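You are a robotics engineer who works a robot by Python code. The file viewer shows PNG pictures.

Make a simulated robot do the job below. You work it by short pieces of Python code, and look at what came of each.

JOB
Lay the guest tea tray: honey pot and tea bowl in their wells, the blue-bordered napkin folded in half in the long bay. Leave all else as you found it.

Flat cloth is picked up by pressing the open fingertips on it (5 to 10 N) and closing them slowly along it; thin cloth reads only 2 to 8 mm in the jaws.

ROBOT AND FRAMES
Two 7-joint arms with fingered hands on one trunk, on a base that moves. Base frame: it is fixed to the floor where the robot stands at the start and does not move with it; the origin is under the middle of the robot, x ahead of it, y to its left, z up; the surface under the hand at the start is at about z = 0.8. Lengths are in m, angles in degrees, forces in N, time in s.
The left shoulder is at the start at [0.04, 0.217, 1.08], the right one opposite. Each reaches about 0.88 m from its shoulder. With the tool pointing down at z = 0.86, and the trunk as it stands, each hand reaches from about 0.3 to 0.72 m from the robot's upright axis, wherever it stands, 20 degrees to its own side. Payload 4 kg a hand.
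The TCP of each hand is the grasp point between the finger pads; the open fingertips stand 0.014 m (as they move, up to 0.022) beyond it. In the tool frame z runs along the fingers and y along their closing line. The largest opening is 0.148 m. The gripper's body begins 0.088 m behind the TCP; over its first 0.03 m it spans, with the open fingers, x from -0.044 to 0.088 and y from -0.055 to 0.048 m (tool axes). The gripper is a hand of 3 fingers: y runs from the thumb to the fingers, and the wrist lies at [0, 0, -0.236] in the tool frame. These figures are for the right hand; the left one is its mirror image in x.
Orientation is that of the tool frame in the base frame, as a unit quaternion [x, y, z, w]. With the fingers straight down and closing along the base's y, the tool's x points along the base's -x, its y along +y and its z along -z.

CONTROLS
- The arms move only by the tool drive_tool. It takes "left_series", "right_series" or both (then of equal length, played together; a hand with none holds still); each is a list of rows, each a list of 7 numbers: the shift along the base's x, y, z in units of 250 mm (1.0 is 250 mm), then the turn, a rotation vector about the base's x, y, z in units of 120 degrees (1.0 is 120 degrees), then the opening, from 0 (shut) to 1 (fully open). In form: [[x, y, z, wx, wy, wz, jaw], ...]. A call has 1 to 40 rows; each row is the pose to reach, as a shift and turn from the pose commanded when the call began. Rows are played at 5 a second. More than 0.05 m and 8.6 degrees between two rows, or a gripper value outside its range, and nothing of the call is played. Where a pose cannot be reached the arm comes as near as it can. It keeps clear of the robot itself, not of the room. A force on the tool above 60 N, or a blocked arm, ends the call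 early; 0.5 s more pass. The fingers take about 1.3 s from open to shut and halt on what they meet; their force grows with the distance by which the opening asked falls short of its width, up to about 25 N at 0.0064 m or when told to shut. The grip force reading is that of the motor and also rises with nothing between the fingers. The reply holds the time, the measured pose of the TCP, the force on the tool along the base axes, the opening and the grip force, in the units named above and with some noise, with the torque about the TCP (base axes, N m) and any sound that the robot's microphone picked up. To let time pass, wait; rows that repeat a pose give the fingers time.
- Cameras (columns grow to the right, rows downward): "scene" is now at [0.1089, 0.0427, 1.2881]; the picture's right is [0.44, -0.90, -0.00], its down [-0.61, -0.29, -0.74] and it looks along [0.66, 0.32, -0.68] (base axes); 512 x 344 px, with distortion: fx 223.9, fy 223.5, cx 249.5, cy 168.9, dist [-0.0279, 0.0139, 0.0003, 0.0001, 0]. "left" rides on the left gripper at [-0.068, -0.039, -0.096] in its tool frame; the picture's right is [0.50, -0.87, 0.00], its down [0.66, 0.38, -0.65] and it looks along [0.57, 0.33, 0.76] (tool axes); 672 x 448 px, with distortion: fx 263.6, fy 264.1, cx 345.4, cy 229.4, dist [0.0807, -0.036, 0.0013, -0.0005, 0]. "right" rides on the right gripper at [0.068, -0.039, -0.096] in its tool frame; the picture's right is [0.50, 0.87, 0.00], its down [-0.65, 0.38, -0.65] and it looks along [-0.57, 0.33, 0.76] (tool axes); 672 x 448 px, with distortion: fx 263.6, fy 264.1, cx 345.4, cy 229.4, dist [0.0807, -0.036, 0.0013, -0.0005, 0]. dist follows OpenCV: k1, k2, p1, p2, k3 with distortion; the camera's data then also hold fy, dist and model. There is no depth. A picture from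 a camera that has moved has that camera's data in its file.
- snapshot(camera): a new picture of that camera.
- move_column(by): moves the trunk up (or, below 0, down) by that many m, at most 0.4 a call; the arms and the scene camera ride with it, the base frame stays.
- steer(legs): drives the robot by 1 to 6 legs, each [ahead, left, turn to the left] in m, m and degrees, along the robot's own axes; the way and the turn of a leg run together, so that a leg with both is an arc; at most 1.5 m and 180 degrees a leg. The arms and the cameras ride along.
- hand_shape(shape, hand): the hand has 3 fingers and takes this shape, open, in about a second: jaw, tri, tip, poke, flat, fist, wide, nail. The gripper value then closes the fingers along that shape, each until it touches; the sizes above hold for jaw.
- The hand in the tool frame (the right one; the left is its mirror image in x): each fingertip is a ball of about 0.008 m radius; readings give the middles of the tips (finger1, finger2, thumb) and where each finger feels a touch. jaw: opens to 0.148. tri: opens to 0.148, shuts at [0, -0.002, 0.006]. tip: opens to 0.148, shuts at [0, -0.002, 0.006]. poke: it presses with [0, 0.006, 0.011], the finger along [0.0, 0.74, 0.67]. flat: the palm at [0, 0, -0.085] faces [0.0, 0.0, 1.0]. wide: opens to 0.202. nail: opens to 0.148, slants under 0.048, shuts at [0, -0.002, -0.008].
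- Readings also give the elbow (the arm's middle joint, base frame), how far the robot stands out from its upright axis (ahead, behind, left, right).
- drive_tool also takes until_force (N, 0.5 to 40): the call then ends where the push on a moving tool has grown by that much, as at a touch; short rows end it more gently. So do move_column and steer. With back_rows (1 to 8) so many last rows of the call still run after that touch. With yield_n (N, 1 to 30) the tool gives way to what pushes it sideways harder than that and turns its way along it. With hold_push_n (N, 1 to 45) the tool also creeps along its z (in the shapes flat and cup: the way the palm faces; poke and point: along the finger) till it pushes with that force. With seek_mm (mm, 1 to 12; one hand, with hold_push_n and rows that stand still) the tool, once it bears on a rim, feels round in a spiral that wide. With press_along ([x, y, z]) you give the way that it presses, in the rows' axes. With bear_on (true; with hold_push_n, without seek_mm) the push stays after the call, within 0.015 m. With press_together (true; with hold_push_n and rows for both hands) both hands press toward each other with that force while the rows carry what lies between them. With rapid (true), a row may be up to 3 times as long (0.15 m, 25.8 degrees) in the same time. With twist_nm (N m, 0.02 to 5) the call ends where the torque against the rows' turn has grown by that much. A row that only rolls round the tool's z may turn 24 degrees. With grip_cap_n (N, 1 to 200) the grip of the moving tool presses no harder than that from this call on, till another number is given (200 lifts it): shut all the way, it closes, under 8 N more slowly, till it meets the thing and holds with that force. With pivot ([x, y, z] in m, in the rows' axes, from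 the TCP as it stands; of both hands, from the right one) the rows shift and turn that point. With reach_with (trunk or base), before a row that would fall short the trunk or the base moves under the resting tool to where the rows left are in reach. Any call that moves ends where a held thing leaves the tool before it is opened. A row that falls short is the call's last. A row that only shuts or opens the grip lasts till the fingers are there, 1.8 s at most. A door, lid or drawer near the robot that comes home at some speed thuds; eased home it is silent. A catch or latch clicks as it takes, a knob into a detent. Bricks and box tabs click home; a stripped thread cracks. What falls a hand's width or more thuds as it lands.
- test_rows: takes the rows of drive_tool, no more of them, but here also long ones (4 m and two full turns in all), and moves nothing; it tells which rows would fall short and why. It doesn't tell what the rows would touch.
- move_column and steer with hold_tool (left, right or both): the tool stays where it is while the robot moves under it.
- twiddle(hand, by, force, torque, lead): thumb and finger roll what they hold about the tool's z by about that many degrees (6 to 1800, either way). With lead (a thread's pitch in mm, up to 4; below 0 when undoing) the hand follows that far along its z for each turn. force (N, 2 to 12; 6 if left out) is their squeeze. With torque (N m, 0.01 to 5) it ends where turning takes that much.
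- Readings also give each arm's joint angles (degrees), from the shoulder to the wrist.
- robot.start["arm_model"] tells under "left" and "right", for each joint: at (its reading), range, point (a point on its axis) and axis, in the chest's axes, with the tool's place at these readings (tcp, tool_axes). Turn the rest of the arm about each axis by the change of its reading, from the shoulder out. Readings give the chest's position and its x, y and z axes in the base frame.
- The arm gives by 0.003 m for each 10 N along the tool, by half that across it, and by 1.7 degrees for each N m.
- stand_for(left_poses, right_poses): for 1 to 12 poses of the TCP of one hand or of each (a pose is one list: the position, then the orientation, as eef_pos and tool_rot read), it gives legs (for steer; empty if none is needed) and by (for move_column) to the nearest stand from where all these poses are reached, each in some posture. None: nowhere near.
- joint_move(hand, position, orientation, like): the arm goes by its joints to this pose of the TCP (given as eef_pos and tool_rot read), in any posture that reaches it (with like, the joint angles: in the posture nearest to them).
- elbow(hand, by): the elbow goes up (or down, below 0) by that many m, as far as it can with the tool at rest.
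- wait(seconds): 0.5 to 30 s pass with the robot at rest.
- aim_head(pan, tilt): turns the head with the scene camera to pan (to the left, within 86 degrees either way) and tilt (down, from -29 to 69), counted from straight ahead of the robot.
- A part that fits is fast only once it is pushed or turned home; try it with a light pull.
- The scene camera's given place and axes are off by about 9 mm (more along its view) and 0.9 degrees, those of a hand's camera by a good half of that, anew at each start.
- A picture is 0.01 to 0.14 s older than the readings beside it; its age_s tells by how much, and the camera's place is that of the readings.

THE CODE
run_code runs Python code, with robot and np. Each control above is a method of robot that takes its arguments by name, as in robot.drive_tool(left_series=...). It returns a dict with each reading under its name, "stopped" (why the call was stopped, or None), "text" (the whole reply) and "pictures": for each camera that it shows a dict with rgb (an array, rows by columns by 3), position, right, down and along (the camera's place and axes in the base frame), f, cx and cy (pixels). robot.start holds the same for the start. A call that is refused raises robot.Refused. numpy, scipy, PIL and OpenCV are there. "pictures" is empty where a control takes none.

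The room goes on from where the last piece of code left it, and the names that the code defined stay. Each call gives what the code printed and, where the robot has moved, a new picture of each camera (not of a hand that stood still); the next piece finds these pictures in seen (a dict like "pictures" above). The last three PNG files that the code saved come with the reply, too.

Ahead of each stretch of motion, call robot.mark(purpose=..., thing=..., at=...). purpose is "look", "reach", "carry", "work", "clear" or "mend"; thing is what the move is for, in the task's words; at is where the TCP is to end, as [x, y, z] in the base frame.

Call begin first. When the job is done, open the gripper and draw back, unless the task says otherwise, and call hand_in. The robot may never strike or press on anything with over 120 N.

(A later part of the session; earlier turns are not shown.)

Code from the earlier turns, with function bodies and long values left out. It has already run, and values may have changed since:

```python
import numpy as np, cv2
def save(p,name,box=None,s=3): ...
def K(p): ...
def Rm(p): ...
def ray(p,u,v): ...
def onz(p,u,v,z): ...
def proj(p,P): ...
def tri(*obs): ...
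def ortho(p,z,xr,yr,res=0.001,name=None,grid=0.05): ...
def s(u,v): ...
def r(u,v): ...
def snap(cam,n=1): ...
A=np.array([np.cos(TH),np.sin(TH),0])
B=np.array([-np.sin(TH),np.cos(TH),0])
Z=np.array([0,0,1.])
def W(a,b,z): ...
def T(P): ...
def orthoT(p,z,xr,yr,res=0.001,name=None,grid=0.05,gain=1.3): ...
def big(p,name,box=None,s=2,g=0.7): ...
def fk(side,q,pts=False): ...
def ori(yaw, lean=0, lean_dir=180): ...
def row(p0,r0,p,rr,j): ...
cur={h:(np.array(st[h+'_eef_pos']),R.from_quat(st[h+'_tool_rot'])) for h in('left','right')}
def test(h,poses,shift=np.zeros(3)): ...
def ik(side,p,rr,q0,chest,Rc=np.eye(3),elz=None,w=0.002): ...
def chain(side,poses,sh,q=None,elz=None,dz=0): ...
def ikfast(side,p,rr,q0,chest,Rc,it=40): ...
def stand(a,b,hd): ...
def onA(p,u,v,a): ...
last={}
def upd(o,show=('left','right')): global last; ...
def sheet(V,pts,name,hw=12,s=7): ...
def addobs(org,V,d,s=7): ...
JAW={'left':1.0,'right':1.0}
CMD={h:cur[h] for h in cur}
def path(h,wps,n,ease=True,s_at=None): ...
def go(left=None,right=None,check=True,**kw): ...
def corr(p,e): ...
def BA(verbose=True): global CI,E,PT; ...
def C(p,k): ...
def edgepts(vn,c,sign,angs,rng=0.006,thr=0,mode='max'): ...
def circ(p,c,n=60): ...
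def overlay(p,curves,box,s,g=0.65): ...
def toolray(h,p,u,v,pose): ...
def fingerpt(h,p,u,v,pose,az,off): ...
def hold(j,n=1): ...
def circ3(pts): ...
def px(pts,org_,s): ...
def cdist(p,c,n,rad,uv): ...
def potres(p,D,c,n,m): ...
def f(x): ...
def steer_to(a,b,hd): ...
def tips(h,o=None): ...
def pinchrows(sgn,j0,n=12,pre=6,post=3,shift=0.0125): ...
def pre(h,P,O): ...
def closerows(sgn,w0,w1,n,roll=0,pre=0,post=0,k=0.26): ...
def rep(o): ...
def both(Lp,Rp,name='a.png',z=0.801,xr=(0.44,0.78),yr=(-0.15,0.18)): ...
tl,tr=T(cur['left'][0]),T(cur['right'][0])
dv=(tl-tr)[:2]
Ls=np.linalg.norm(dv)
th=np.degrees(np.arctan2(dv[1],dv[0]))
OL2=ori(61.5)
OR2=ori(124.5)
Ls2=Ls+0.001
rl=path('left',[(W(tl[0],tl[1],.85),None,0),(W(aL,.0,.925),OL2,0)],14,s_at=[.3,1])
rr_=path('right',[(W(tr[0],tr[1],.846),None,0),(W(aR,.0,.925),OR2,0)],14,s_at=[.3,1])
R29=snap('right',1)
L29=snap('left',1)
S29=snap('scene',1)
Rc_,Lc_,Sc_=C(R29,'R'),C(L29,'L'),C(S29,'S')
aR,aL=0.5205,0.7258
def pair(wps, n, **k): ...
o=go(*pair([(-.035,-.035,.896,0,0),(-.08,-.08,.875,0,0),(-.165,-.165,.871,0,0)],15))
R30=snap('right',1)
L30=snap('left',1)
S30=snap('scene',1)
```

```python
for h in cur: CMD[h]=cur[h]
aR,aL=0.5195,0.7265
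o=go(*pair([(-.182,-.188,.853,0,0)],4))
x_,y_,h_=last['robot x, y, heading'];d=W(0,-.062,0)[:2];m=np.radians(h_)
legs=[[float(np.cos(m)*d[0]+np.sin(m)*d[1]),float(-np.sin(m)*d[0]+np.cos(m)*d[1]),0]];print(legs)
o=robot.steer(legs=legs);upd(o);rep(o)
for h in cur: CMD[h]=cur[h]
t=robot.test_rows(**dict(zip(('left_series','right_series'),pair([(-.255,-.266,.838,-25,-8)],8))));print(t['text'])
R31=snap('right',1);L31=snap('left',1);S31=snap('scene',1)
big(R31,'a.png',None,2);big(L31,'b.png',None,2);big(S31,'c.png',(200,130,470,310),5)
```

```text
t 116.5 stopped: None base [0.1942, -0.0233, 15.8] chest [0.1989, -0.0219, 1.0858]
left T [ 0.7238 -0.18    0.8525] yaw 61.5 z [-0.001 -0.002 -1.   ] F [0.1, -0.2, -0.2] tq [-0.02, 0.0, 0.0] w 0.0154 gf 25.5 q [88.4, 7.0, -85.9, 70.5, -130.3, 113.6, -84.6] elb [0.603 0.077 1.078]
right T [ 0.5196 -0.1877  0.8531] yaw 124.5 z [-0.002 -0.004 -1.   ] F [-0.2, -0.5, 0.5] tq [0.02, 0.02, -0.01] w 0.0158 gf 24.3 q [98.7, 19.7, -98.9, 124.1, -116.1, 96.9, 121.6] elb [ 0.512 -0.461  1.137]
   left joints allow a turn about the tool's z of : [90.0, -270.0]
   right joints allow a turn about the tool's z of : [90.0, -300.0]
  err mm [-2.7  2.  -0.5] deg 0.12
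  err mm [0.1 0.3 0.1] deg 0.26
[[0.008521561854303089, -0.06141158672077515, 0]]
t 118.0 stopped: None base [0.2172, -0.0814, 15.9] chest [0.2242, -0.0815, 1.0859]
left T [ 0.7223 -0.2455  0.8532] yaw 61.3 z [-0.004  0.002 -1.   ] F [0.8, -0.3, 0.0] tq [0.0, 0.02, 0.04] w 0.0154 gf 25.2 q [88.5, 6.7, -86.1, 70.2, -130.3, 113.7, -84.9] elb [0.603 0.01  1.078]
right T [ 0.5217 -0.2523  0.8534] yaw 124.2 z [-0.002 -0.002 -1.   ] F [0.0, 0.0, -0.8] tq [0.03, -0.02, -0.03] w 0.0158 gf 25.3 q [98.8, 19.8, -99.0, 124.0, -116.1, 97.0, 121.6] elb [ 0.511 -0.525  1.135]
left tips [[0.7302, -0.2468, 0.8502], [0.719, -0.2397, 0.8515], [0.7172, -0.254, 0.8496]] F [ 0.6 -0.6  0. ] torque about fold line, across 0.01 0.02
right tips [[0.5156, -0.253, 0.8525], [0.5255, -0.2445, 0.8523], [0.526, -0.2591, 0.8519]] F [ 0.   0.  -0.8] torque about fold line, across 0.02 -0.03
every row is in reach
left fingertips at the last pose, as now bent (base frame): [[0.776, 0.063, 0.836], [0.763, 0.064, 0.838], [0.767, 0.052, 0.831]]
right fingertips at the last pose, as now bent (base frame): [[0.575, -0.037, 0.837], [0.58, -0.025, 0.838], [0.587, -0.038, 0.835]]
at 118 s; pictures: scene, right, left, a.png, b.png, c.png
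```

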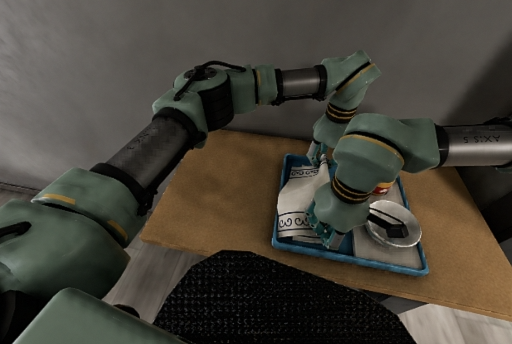

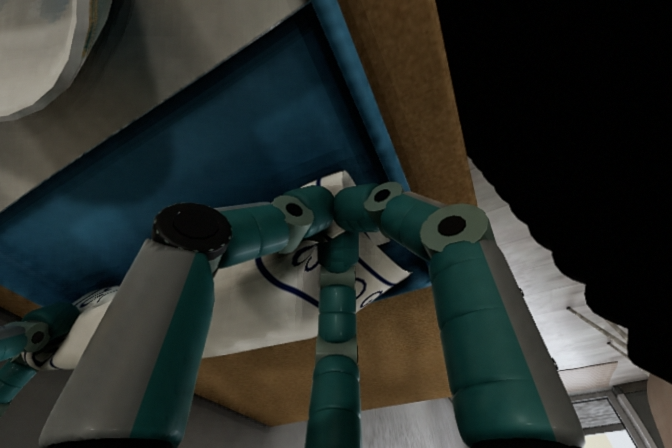

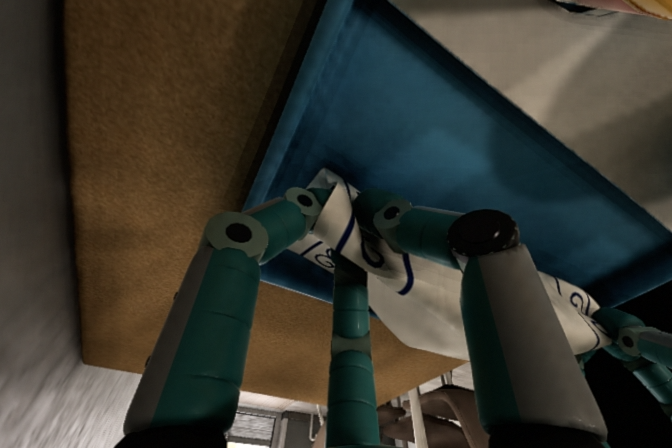

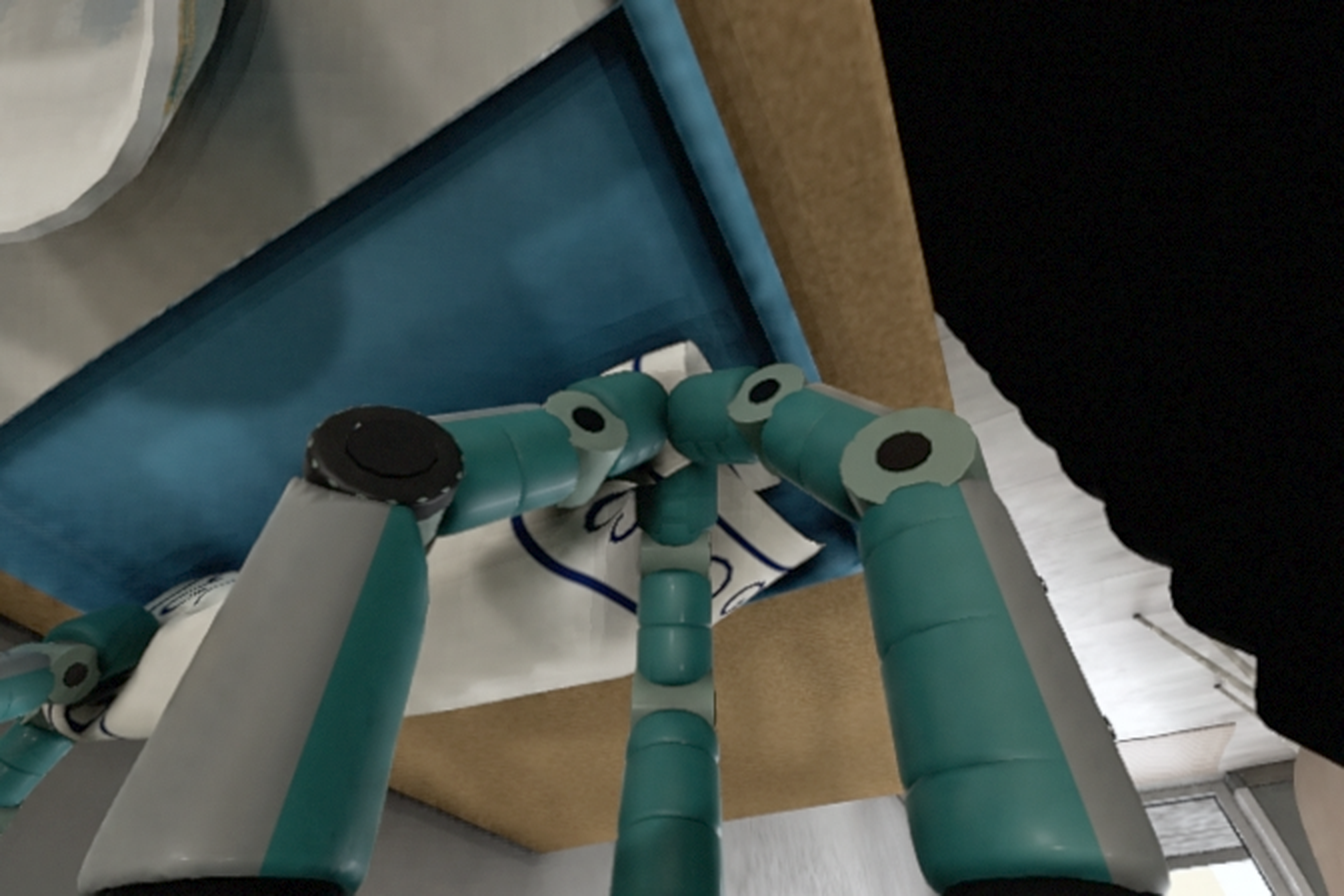

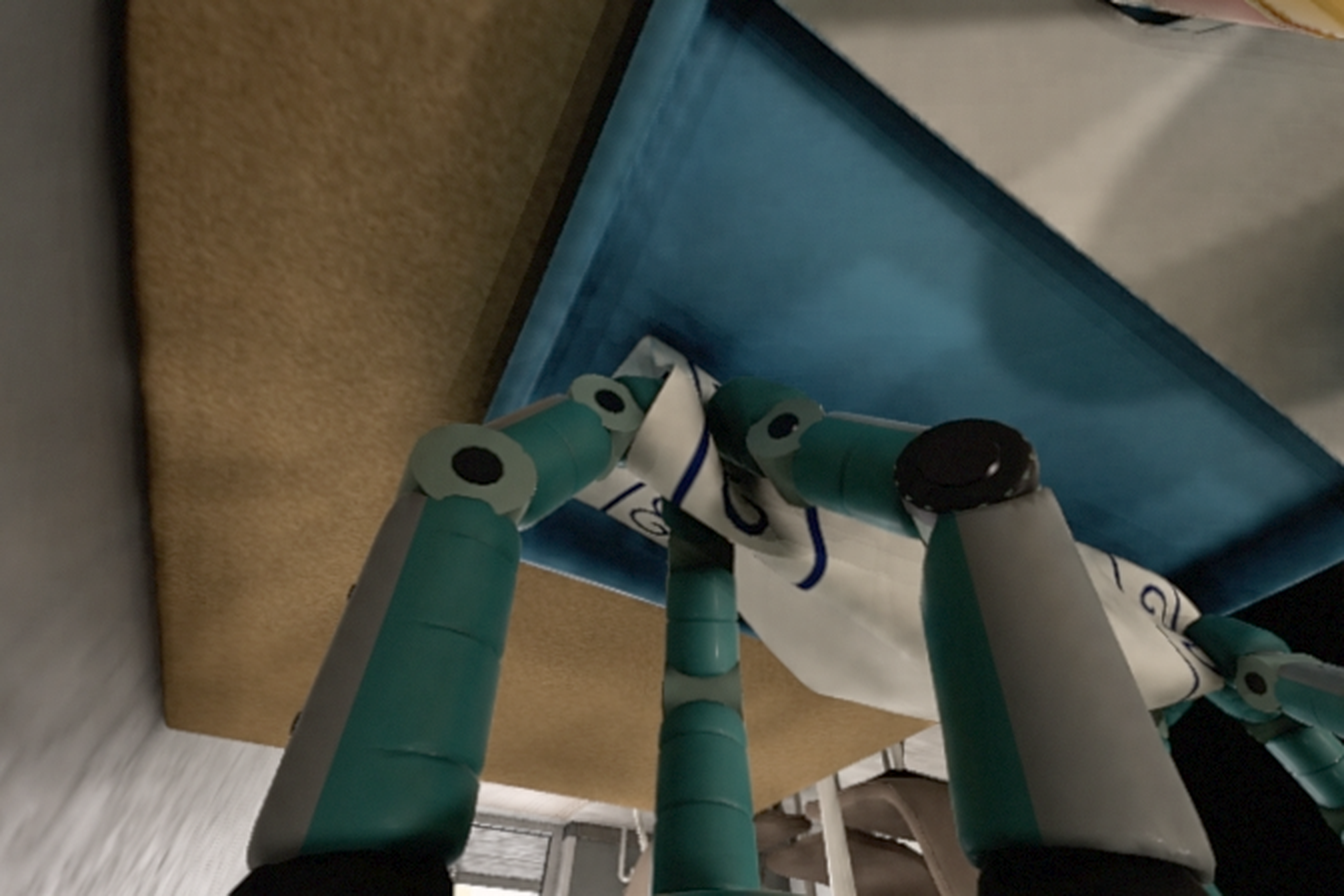

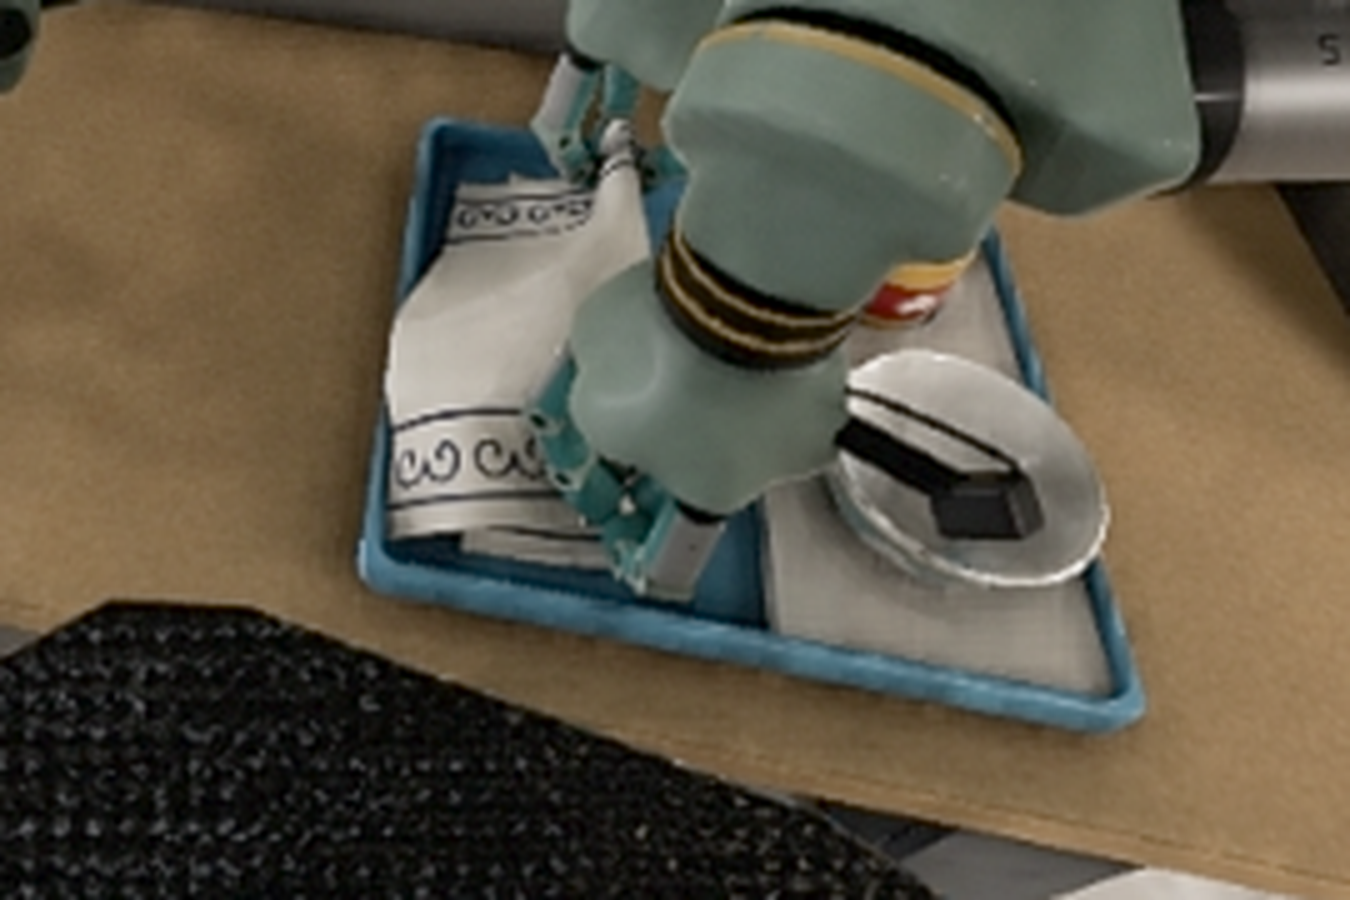

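```python
aR,aL=0.5215,0.7265
robot.mark(purpose='work',thing='napkin',at=list(W(aL,-.25,.838)))
o=go(*pair([(-.250,-.256,.838,-30,-24)],10));rep(o)
R32=snap('right',1);L32=snap('left',1);S32=snap('scene',1)
big(R32,'a.png',None,2);big(L32,'b.png',None,2);big(S32,'c.png',(230,130,450,290),6)
```

```text
t 121.6 stopped: None base [0.2171, -0.0811, 15.9] chest [0.2241, -0.0802, 1.0854]
left T [ 0.7291 -0.2512  0.8372] yaw 57.9 z [-0.001  0.503 -0.864] F [-0.6, -0.1, 0.2] tq [0.01, -0.04, 0.0] w 0.0154 gf 25.1 q [90.9, -23.2, -116.1, 23.7, -131.5, 131.5, -114.5] elb [ 0.536 -0.164  1.079]
right T [ 0.5198 -0.2538  0.8361] yaw 126.8 z [-0.     0.403 -0.915] F [-0.1, 0.4, -0.8] tq [0.01, 0.01, -0.02] w 0.0152 gf 25.1 q [84.9, 37.4, -90.3, 129.0, -115.1, 78.5, 116.4] elb [ 0.455 -0.618  1.058]
   left joints allow a turn about the tool's z of : [60.0, -290.0]
   right joints allow a turn about the tool's z of : [100.0, -290.0]
  err mm [ 2.6 -1.2 -0.8] deg 0.22
  err mm [-1.7  2.2 -1.9] deg 0.25
left tips [[0.737, -0.2507, 0.834], [0.7258, -0.2453, 0.8386], [0.7241, -0.2567, 0.8298]] F [-0.6  0.1  0.2] torque about fold line, across -0.01 -0.04
right tips [[0.5137, -0.2542, 0.835], [0.5236, -0.2463, 0.8382], [0.5242, -0.259, 0.8301]] F [ 0.1  0.4 -0.8] torque about fold line, across 0.01 0.01
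at 123 s; pictures: scene, right, left, a.png, b.png, c.png
```

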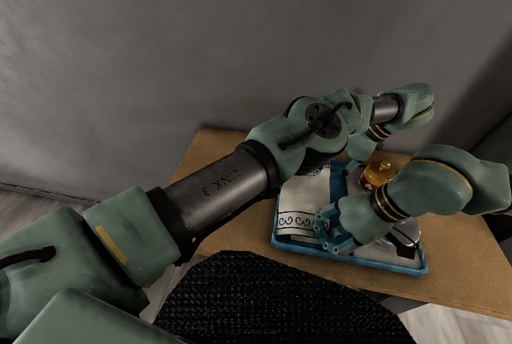

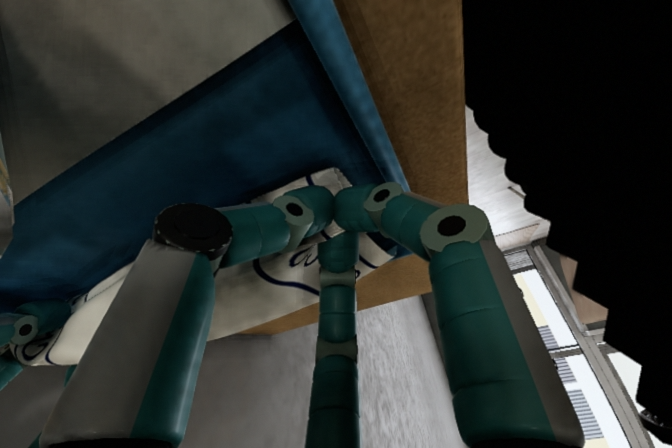

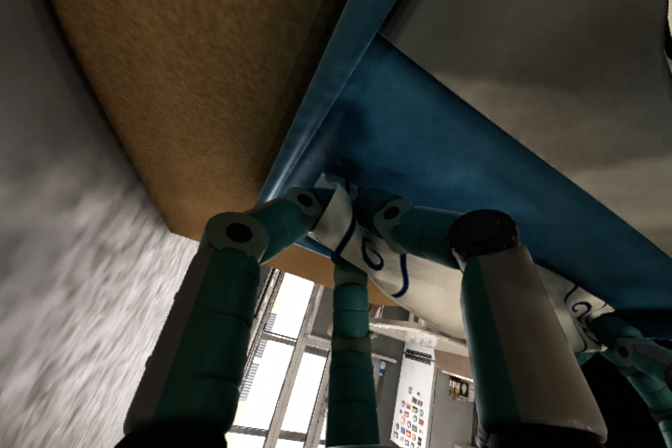

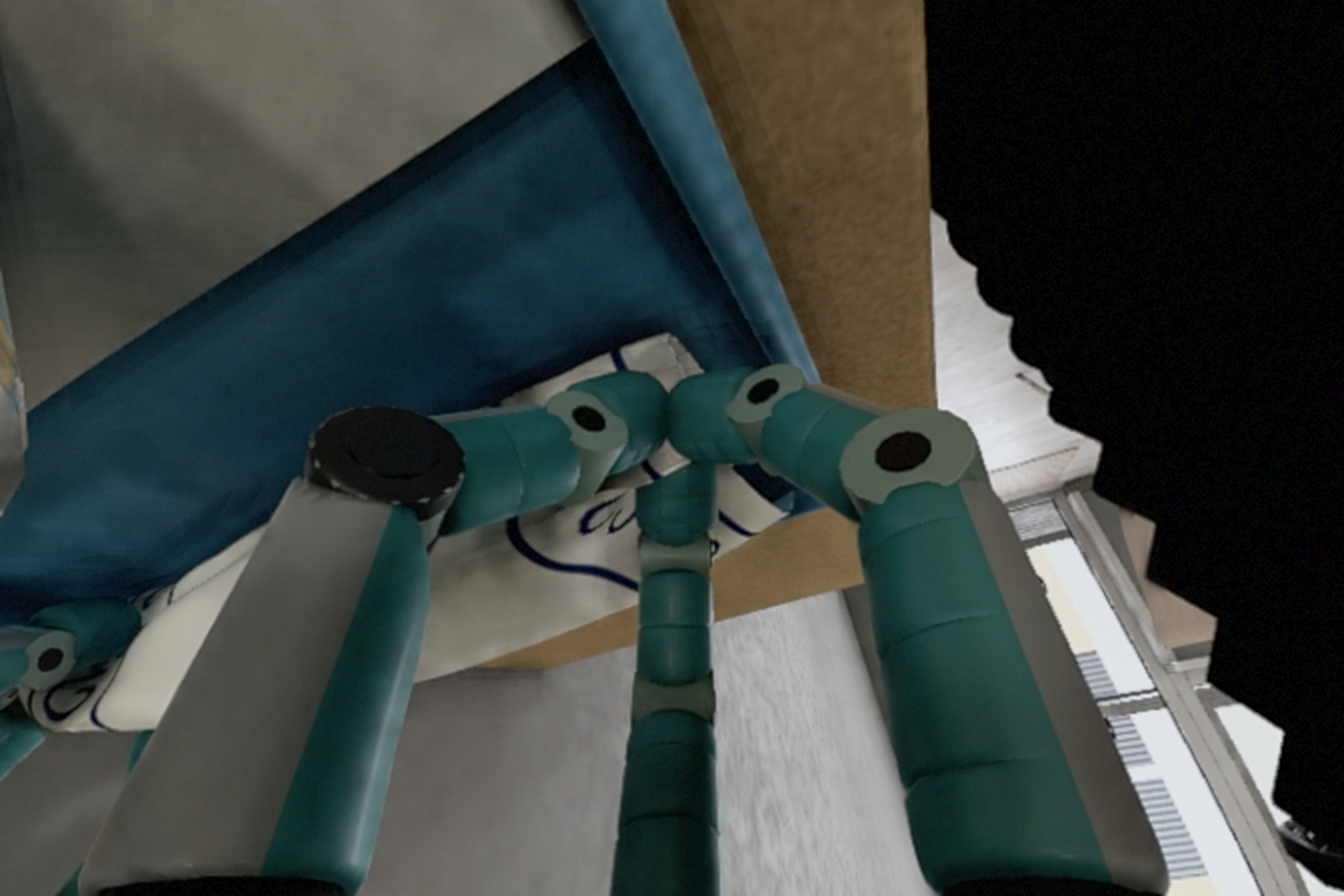

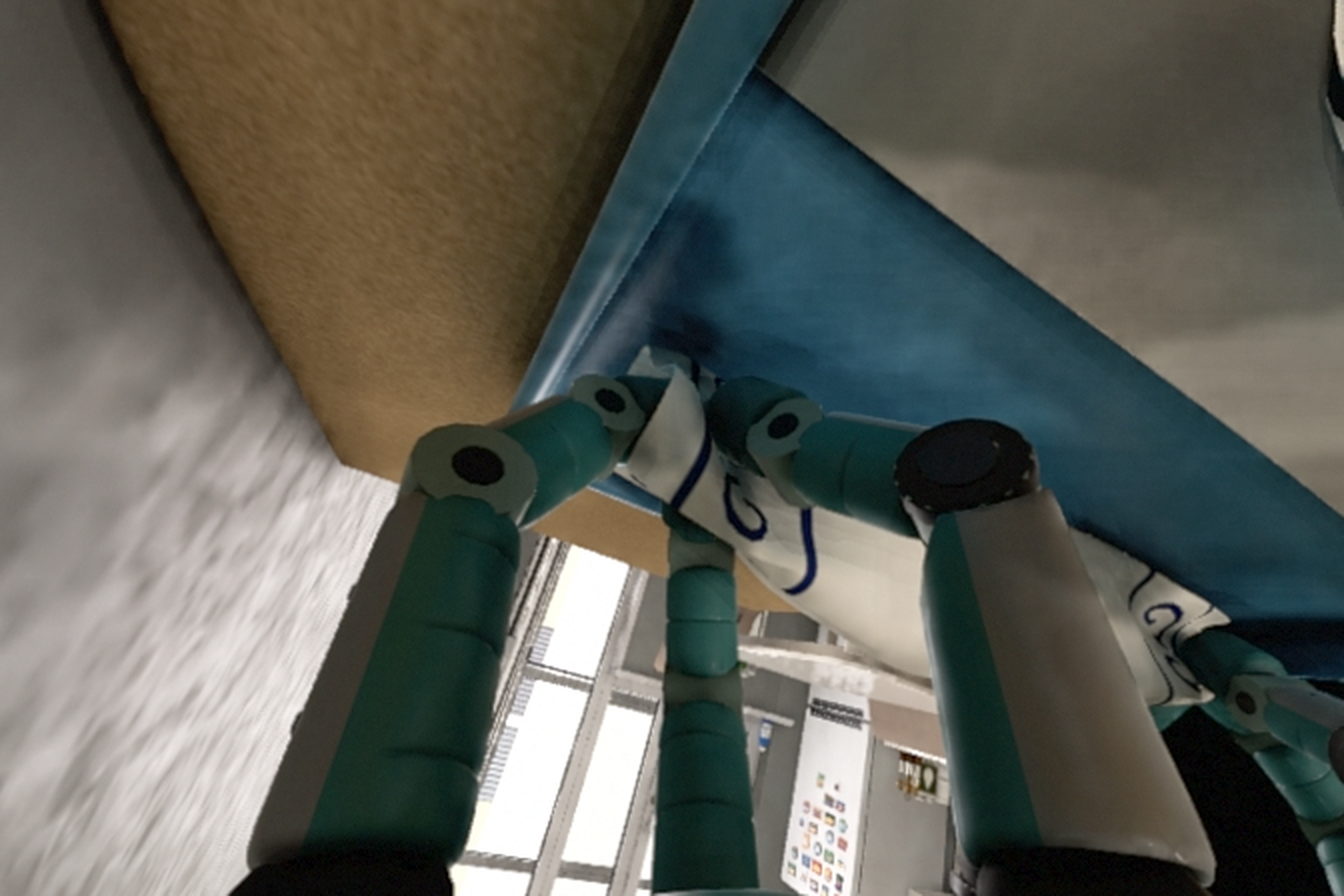

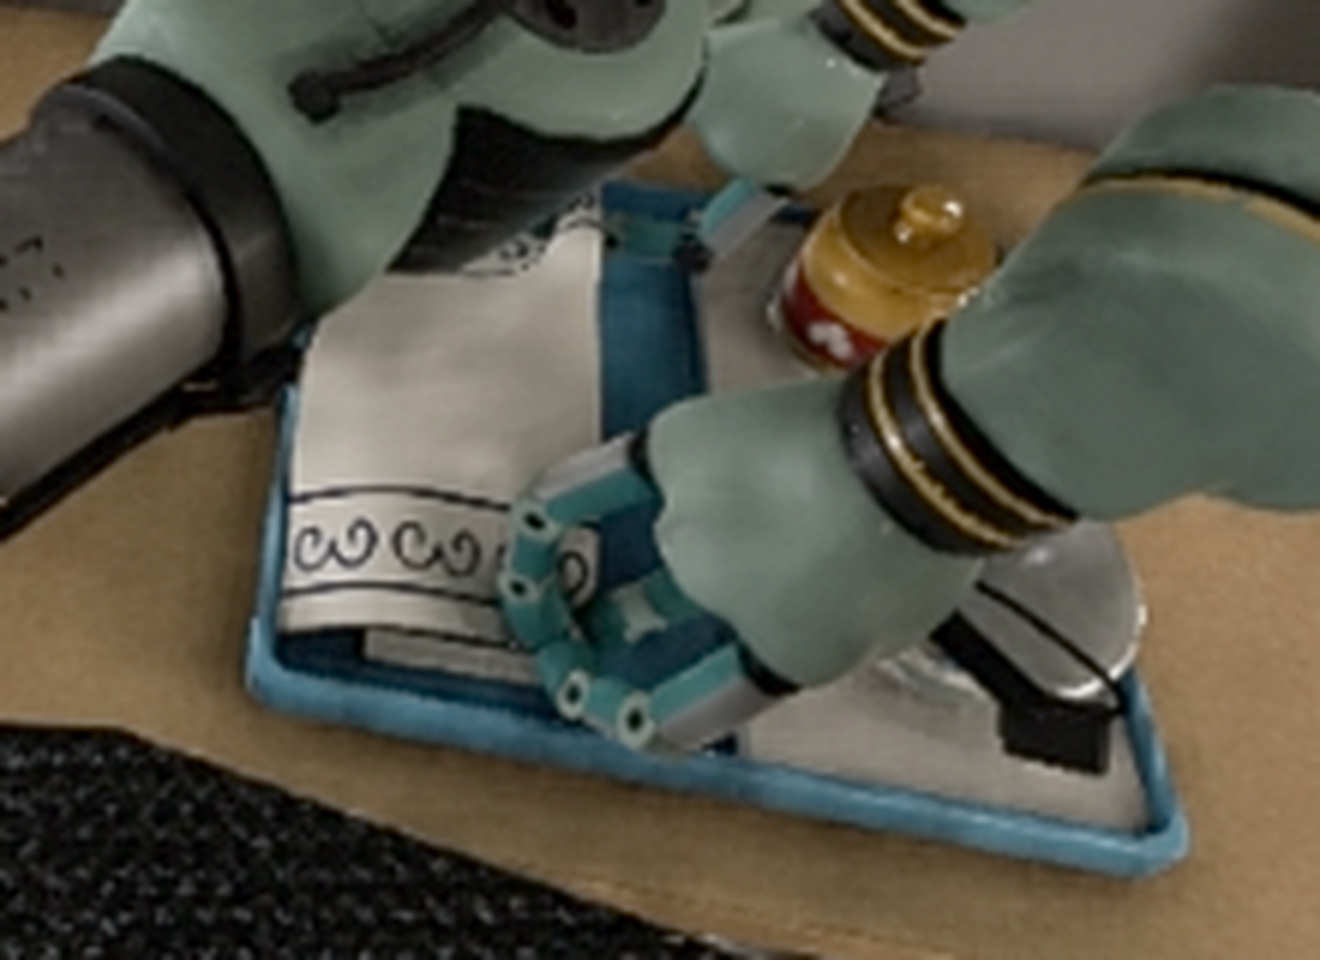

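```python
Rc_,Lc_,Sc_=C(R32,'R'),C(L32,'L'),C(S32,'S')
X,e=tri((Rc_,395,257),(Sc_,230+280/6-.4,130+632/6-.4));print('top near corner',T(X),e,'lower',T(onz(Sc_,230+363/6-.4,130+657/6-.4,.806)))
for h in cur: CMD[h]=cur[h]
robot.mark(purpose='clear',thing='napkin',at=list(cur['left'][0]+[0,0,.003]))
def rel(du,dz,j,db=0): d=(du*A+db*B+dz*Z)/.25;return [*map(float,d),0,0,0,float(j)]
rl=[rel(0,.001,.14),rel(-.001,.002,.19,.001),rel(-.002,.003,.24,.002),rel(-.002,.003,.24,.002)]
rr_=[rel(.001,.002,.14),rel(.002,.004,.19),rel(.003,.005,.24),rel(.003,.005,.24)]
o=go(rl,rr_,check=False);rep(o)
R33=snap('right',1);L33=snap('left',1);S33=snap('scene',1)
big(R33,'a.png',None,2);big(L33,'b.png',None,2);big(S33,'c.png',(230,130,450,290),6)
```

```text
top near corner [ 0.5094 -0.1526  0.8261] [0.0037, 0.0037] lower [ 0.5118 -0.1849  0.806 ]
t 125.5 stopped: None base [0.2171, -0.0811, 15.9] chest [0.2241, -0.08, 1.0854]
left T [ 0.7251 -0.247   0.8394] yaw 57.9 z [-0.001  0.503 -0.864] F [-0.3, 0.1, -0.4] tq [0.0, -0.01, 0.01] w 0.0364 gf 0.0 q [92.2, -20.6, -114.7, 30.4, -131.3, 131.4, -110.6] elb [ 0.545 -0.149  1.087]
right T [ 0.5228 -0.2541  0.8425] yaw 126.9 z [ 0.001  0.405 -0.914] F [0.1, -0.2, -0.5] tq [0.0, 0.0, 0.01] w 0.0359 gf 0.1 q [85.4, 37.3, -89.8, 128.4, -114.2, 78.9, 115.8] elb [ 0.456 -0.619  1.064]
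   left joints allow a turn about the tool's z of : [60.0, -290.0]
   right joints allow a turn about the tool's z of : [100.0, -290.0]
  err mm [-2.1  2.2 -0.8] deg 0.0
  err mm [-0.  -0.2  1.4] deg 0.18
left tips [[0.7513, -0.2435, 0.8343], [0.711, -0.2244, 0.8456], [0.7122, -0.2638, 0.8219]] F [-0.2  0.2 -0.4] torque about fold line, across -0.0 -0.01
right tips [[0.4966, -0.2537, 0.8363], [0.5342, -0.2298, 0.8474], [0.5376, -0.2713, 0.8284]] F [ 0.  -0.2 -0.5] torque about fold line, across 0.0 0.0
at 125 s; pictures: scene, right, left, a.png, b.png, c.png
```

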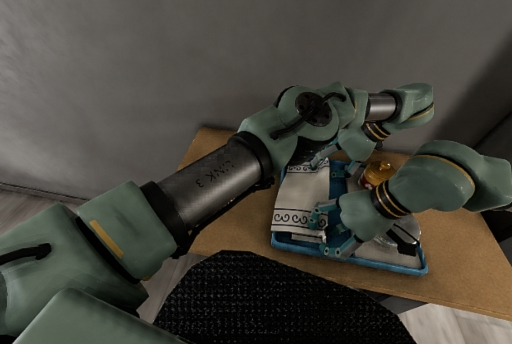

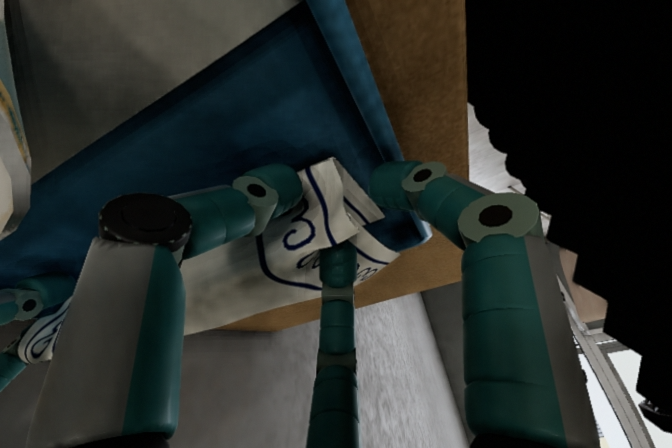

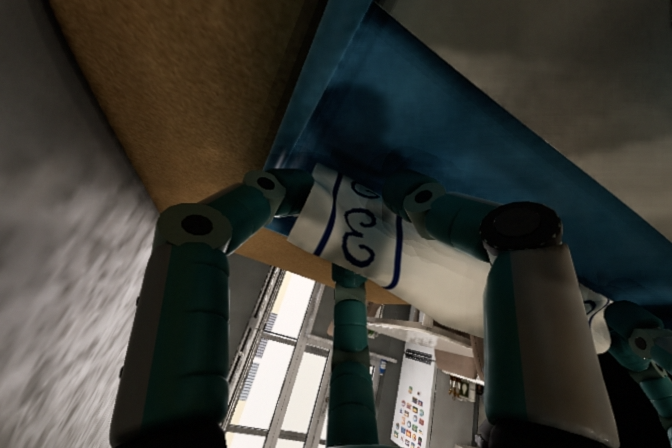

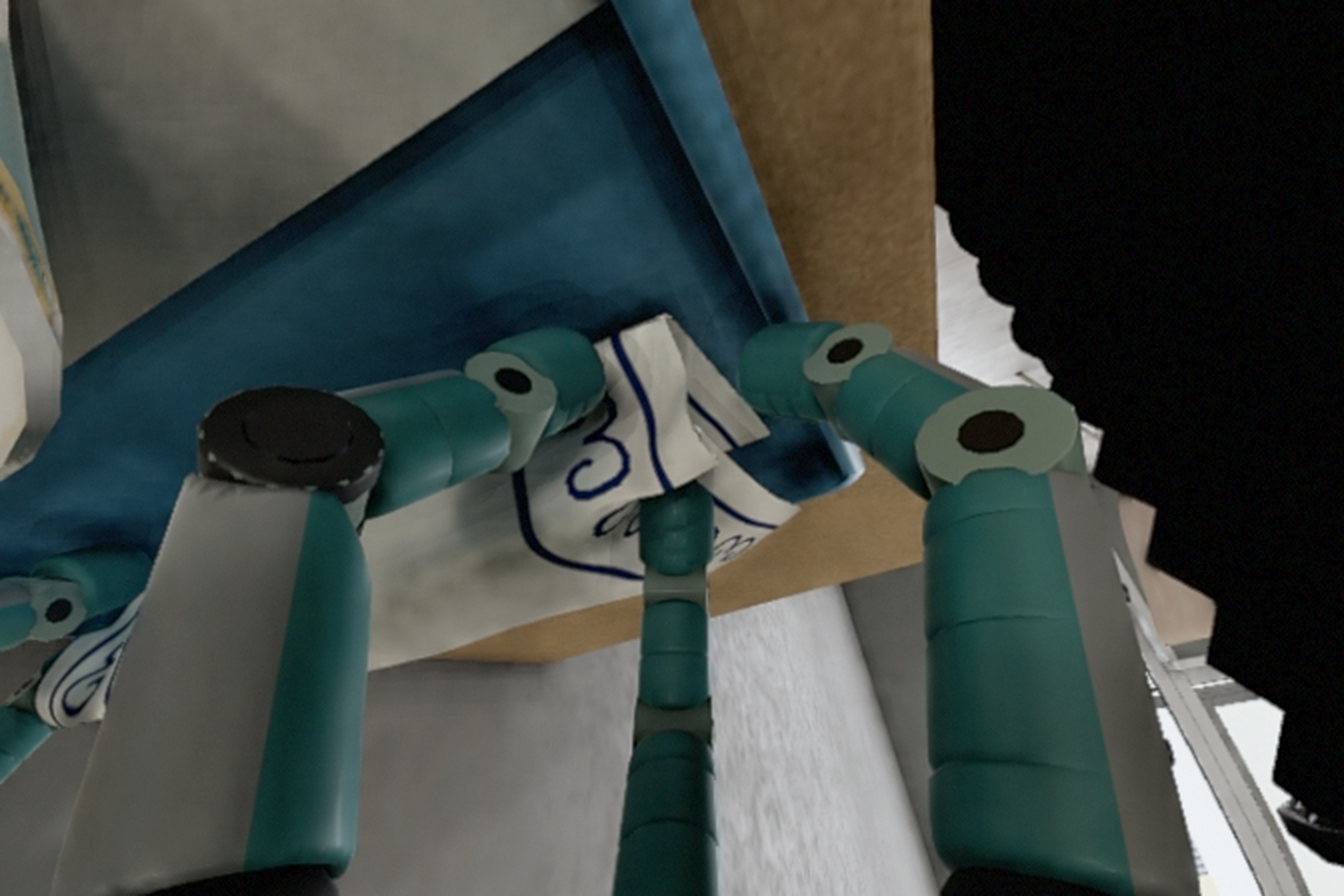

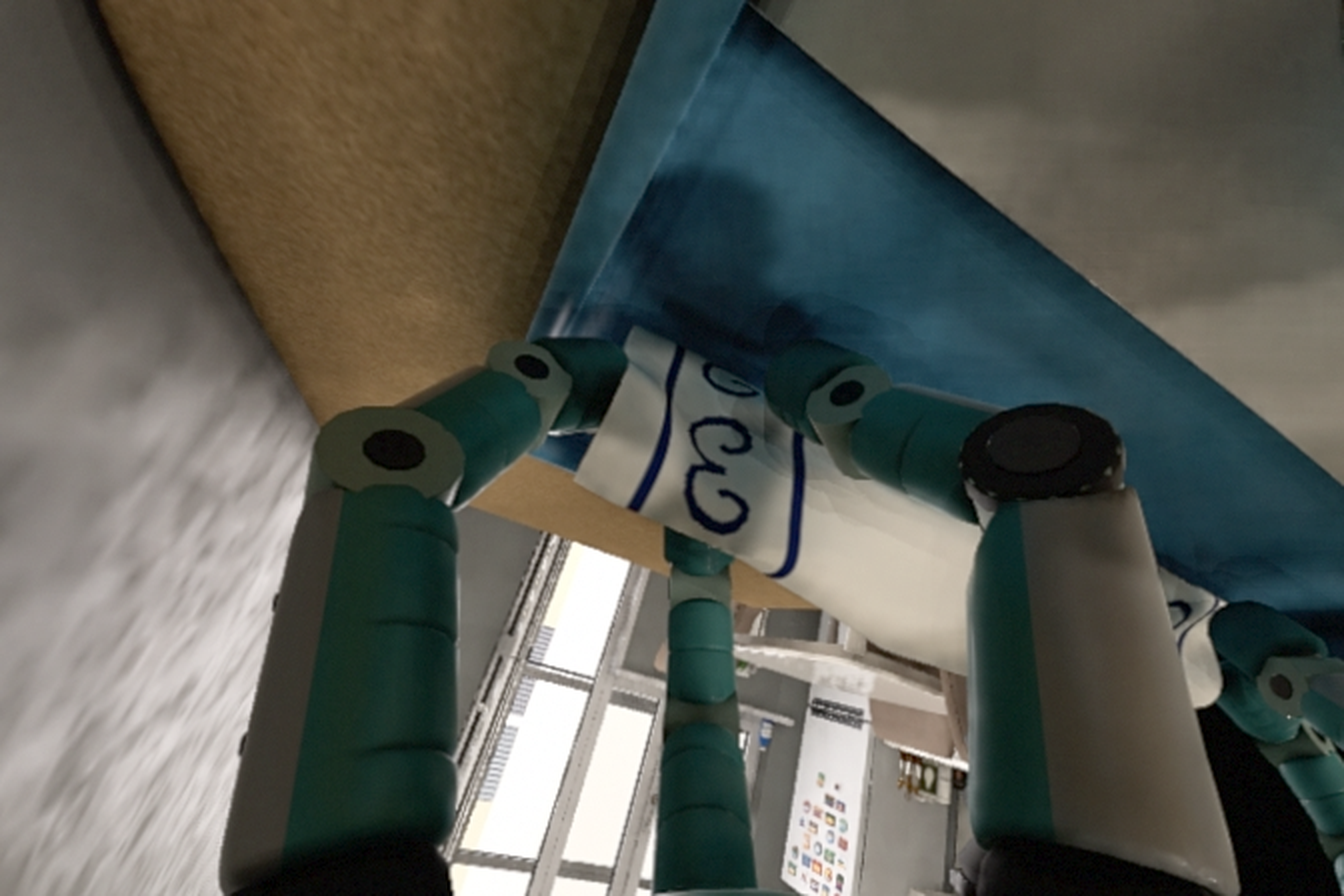

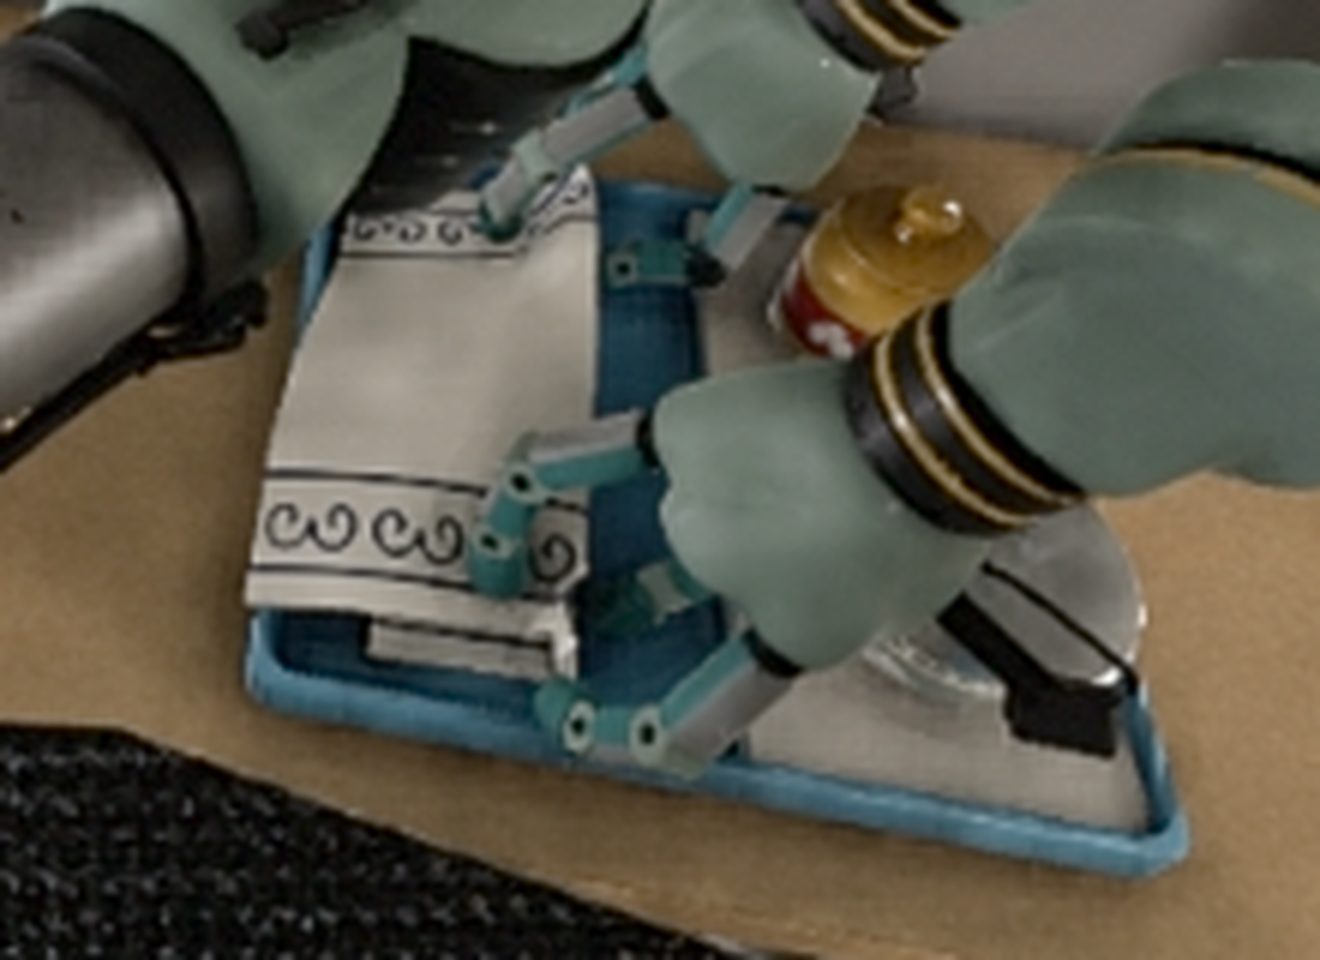

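```python
big(R33,'a.png',(250,130,440,310),6)
big(S33,'b.png',(262,205,342,255),16)
Rc_,Lc_,Sc_=C(R33,'R'),C(L33,'L'),C(S33,'S')
sp=lambda u,v:(Sc_,230+u/6-.4,130+v/6-.4)
for n,obs in[('lower corner',[(Rc_,384,216.5),sp(368,656)]),('kink1',[(Rc_,333,157),sp(575,678)]),('kink2',[(Rc_,358,232),sp(572,600)]),('top corner',[(Rc_,400,254),sp(247,600)]),('far apex',[(Lc_,287,239),sp(583,163)])]:
    X,e=tri(*obs);print(n,T(X),e)
```

```text
lower corner [ 0.511  -0.1861  0.8106] [0.0004, 0.0004]
kink1 [ 0.5163 -0.2612  0.812 ] [0.0009, 0.0009]
kink2 [ 0.5199 -0.2497  0.8509] [0.0059, 0.0059]
top corner [ 0.5152 -0.1388  0.8247] [0.0008, 0.0008]
far apex [ 0.7498 -0.2546  0.8572] [0.0049, 0.0049]
at 125 s; pictures: a.png, b.png
```

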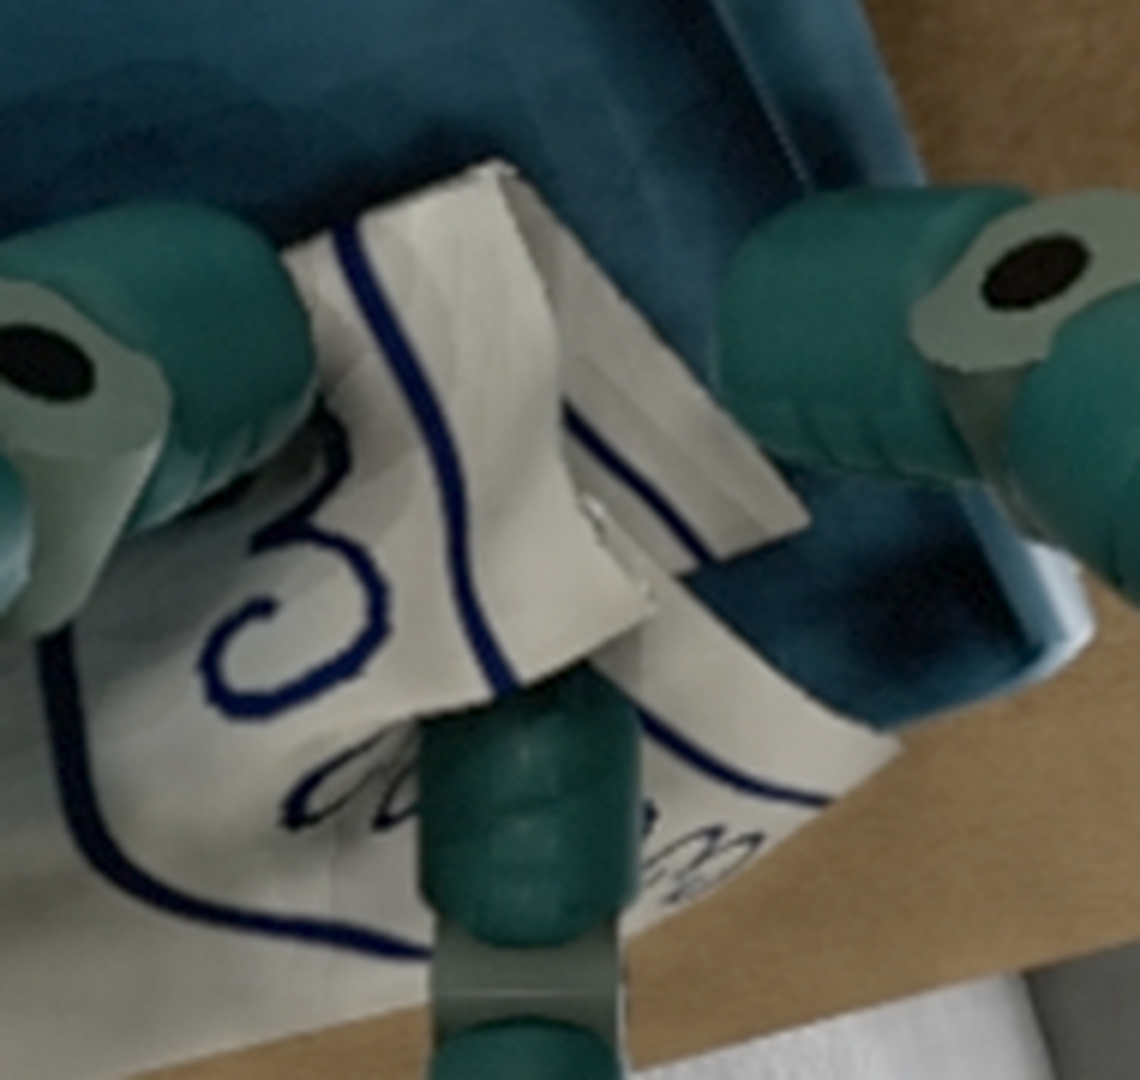

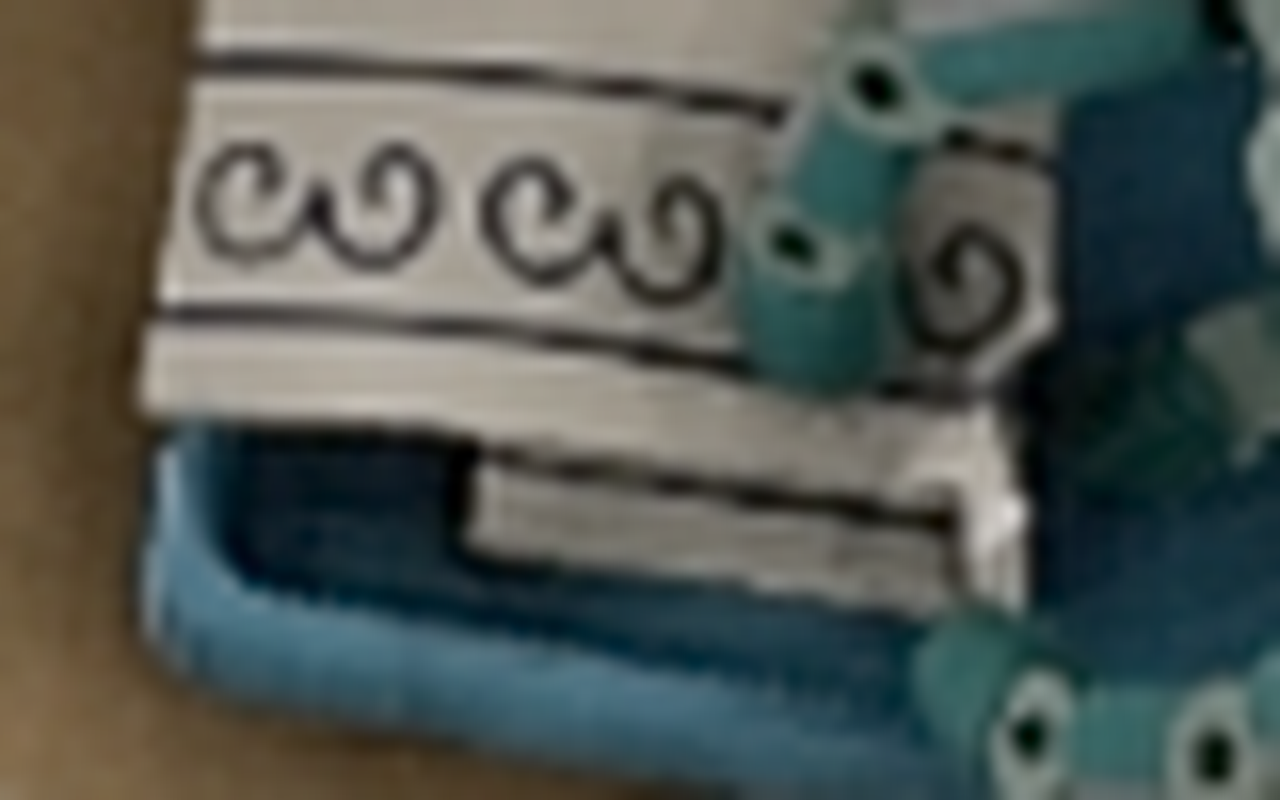

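```python
for h in cur: CMD[h]=cur[h]
F2={'left':np.array([.0225,.013,.006]),'right':np.array([-.0225,.013,.006])};YW={'left':61.5,'right':124.5}
def byf2(h,a,b,z,lean):
    O=ori(YW[h],lean,90);return (W(a,b,z)-O.apply(F2[h]),O,0.243)
rl=path('left',[byf2('left',.711,-.236,.8435,-15),byf2('left',.711,-.249,.840,0)],9)
rr_=path('right',[byf2('right',.537,-.241,.8445,-12),byf2('right',.539,-.252,.840,0)],9)
robot.mark(purpose='work',thing='napkin',at=list(byf2('left',.711,-.265,.824,15)[0]))
o=go(rl,rr_);rep(o)
R34=snap('right',1);L34=snap('left',1);S34=snap('scene',1)
big(R34,'a.png',None,2);big(L34,'b.png',None,2);big(S34,'c.png',(230,130,450,290),6)
```

```text
t 128.4 stopped: None base [0.2171, -0.0811, 15.9] chest [0.2237, -0.0796, 1.0823]
left T [ 0.7254 -0.2709  0.8461] yaw 61.4 z [ 0.001 -0.007 -1.   ] F [-0.6, -0.1, 0.6] tq [0.01, 0.0, -0.01] w 0.0364 gf 0.1 q [88.6, 2.5, -87.1, 65.0, -128.9, 111.6, -84.5] elb [ 0.596 -0.017  1.078]
right T [ 0.5283 -0.2748  0.8464] yaw 124.5 z [-0.     0.002 -1.   ] F [0.5, 0.2, -0.2] tq [0.0, 0.01, 0.02] w 0.0359 gf 0.2 q [97.9, 24.2, -99.3, 124.3, -117.2, 97.1, 117.3] elb [ 0.498 -0.551  1.129]
   left joints allow a turn about the tool's z of : [90.0, -270.0]
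   right joints allow a turn about the tool's z of : [90.0, -290.0]
  err mm [0.8 0.2 0.1] deg 0.43
  err mm [0.5 0.6 0.4] deg 0.12
left tips [[0.7516, -0.2706, 0.84], [0.7114, -0.2483, 0.8399], [0.7124, -0.2943, 0.8396]] F [-0.6  0.1  0.6] torque about fold line, across 0.01 -0.0
right tips [[0.5021, -0.277, 0.8406], [0.5398, -0.2507, 0.8411], [0.5431, -0.2963, 0.8405]] F [ 0.5 -0.  -0.2] torque about fold line, across 0.0 0.01
at 128 s; pictures: scene, right, left, a.png, b.png, c.png
```

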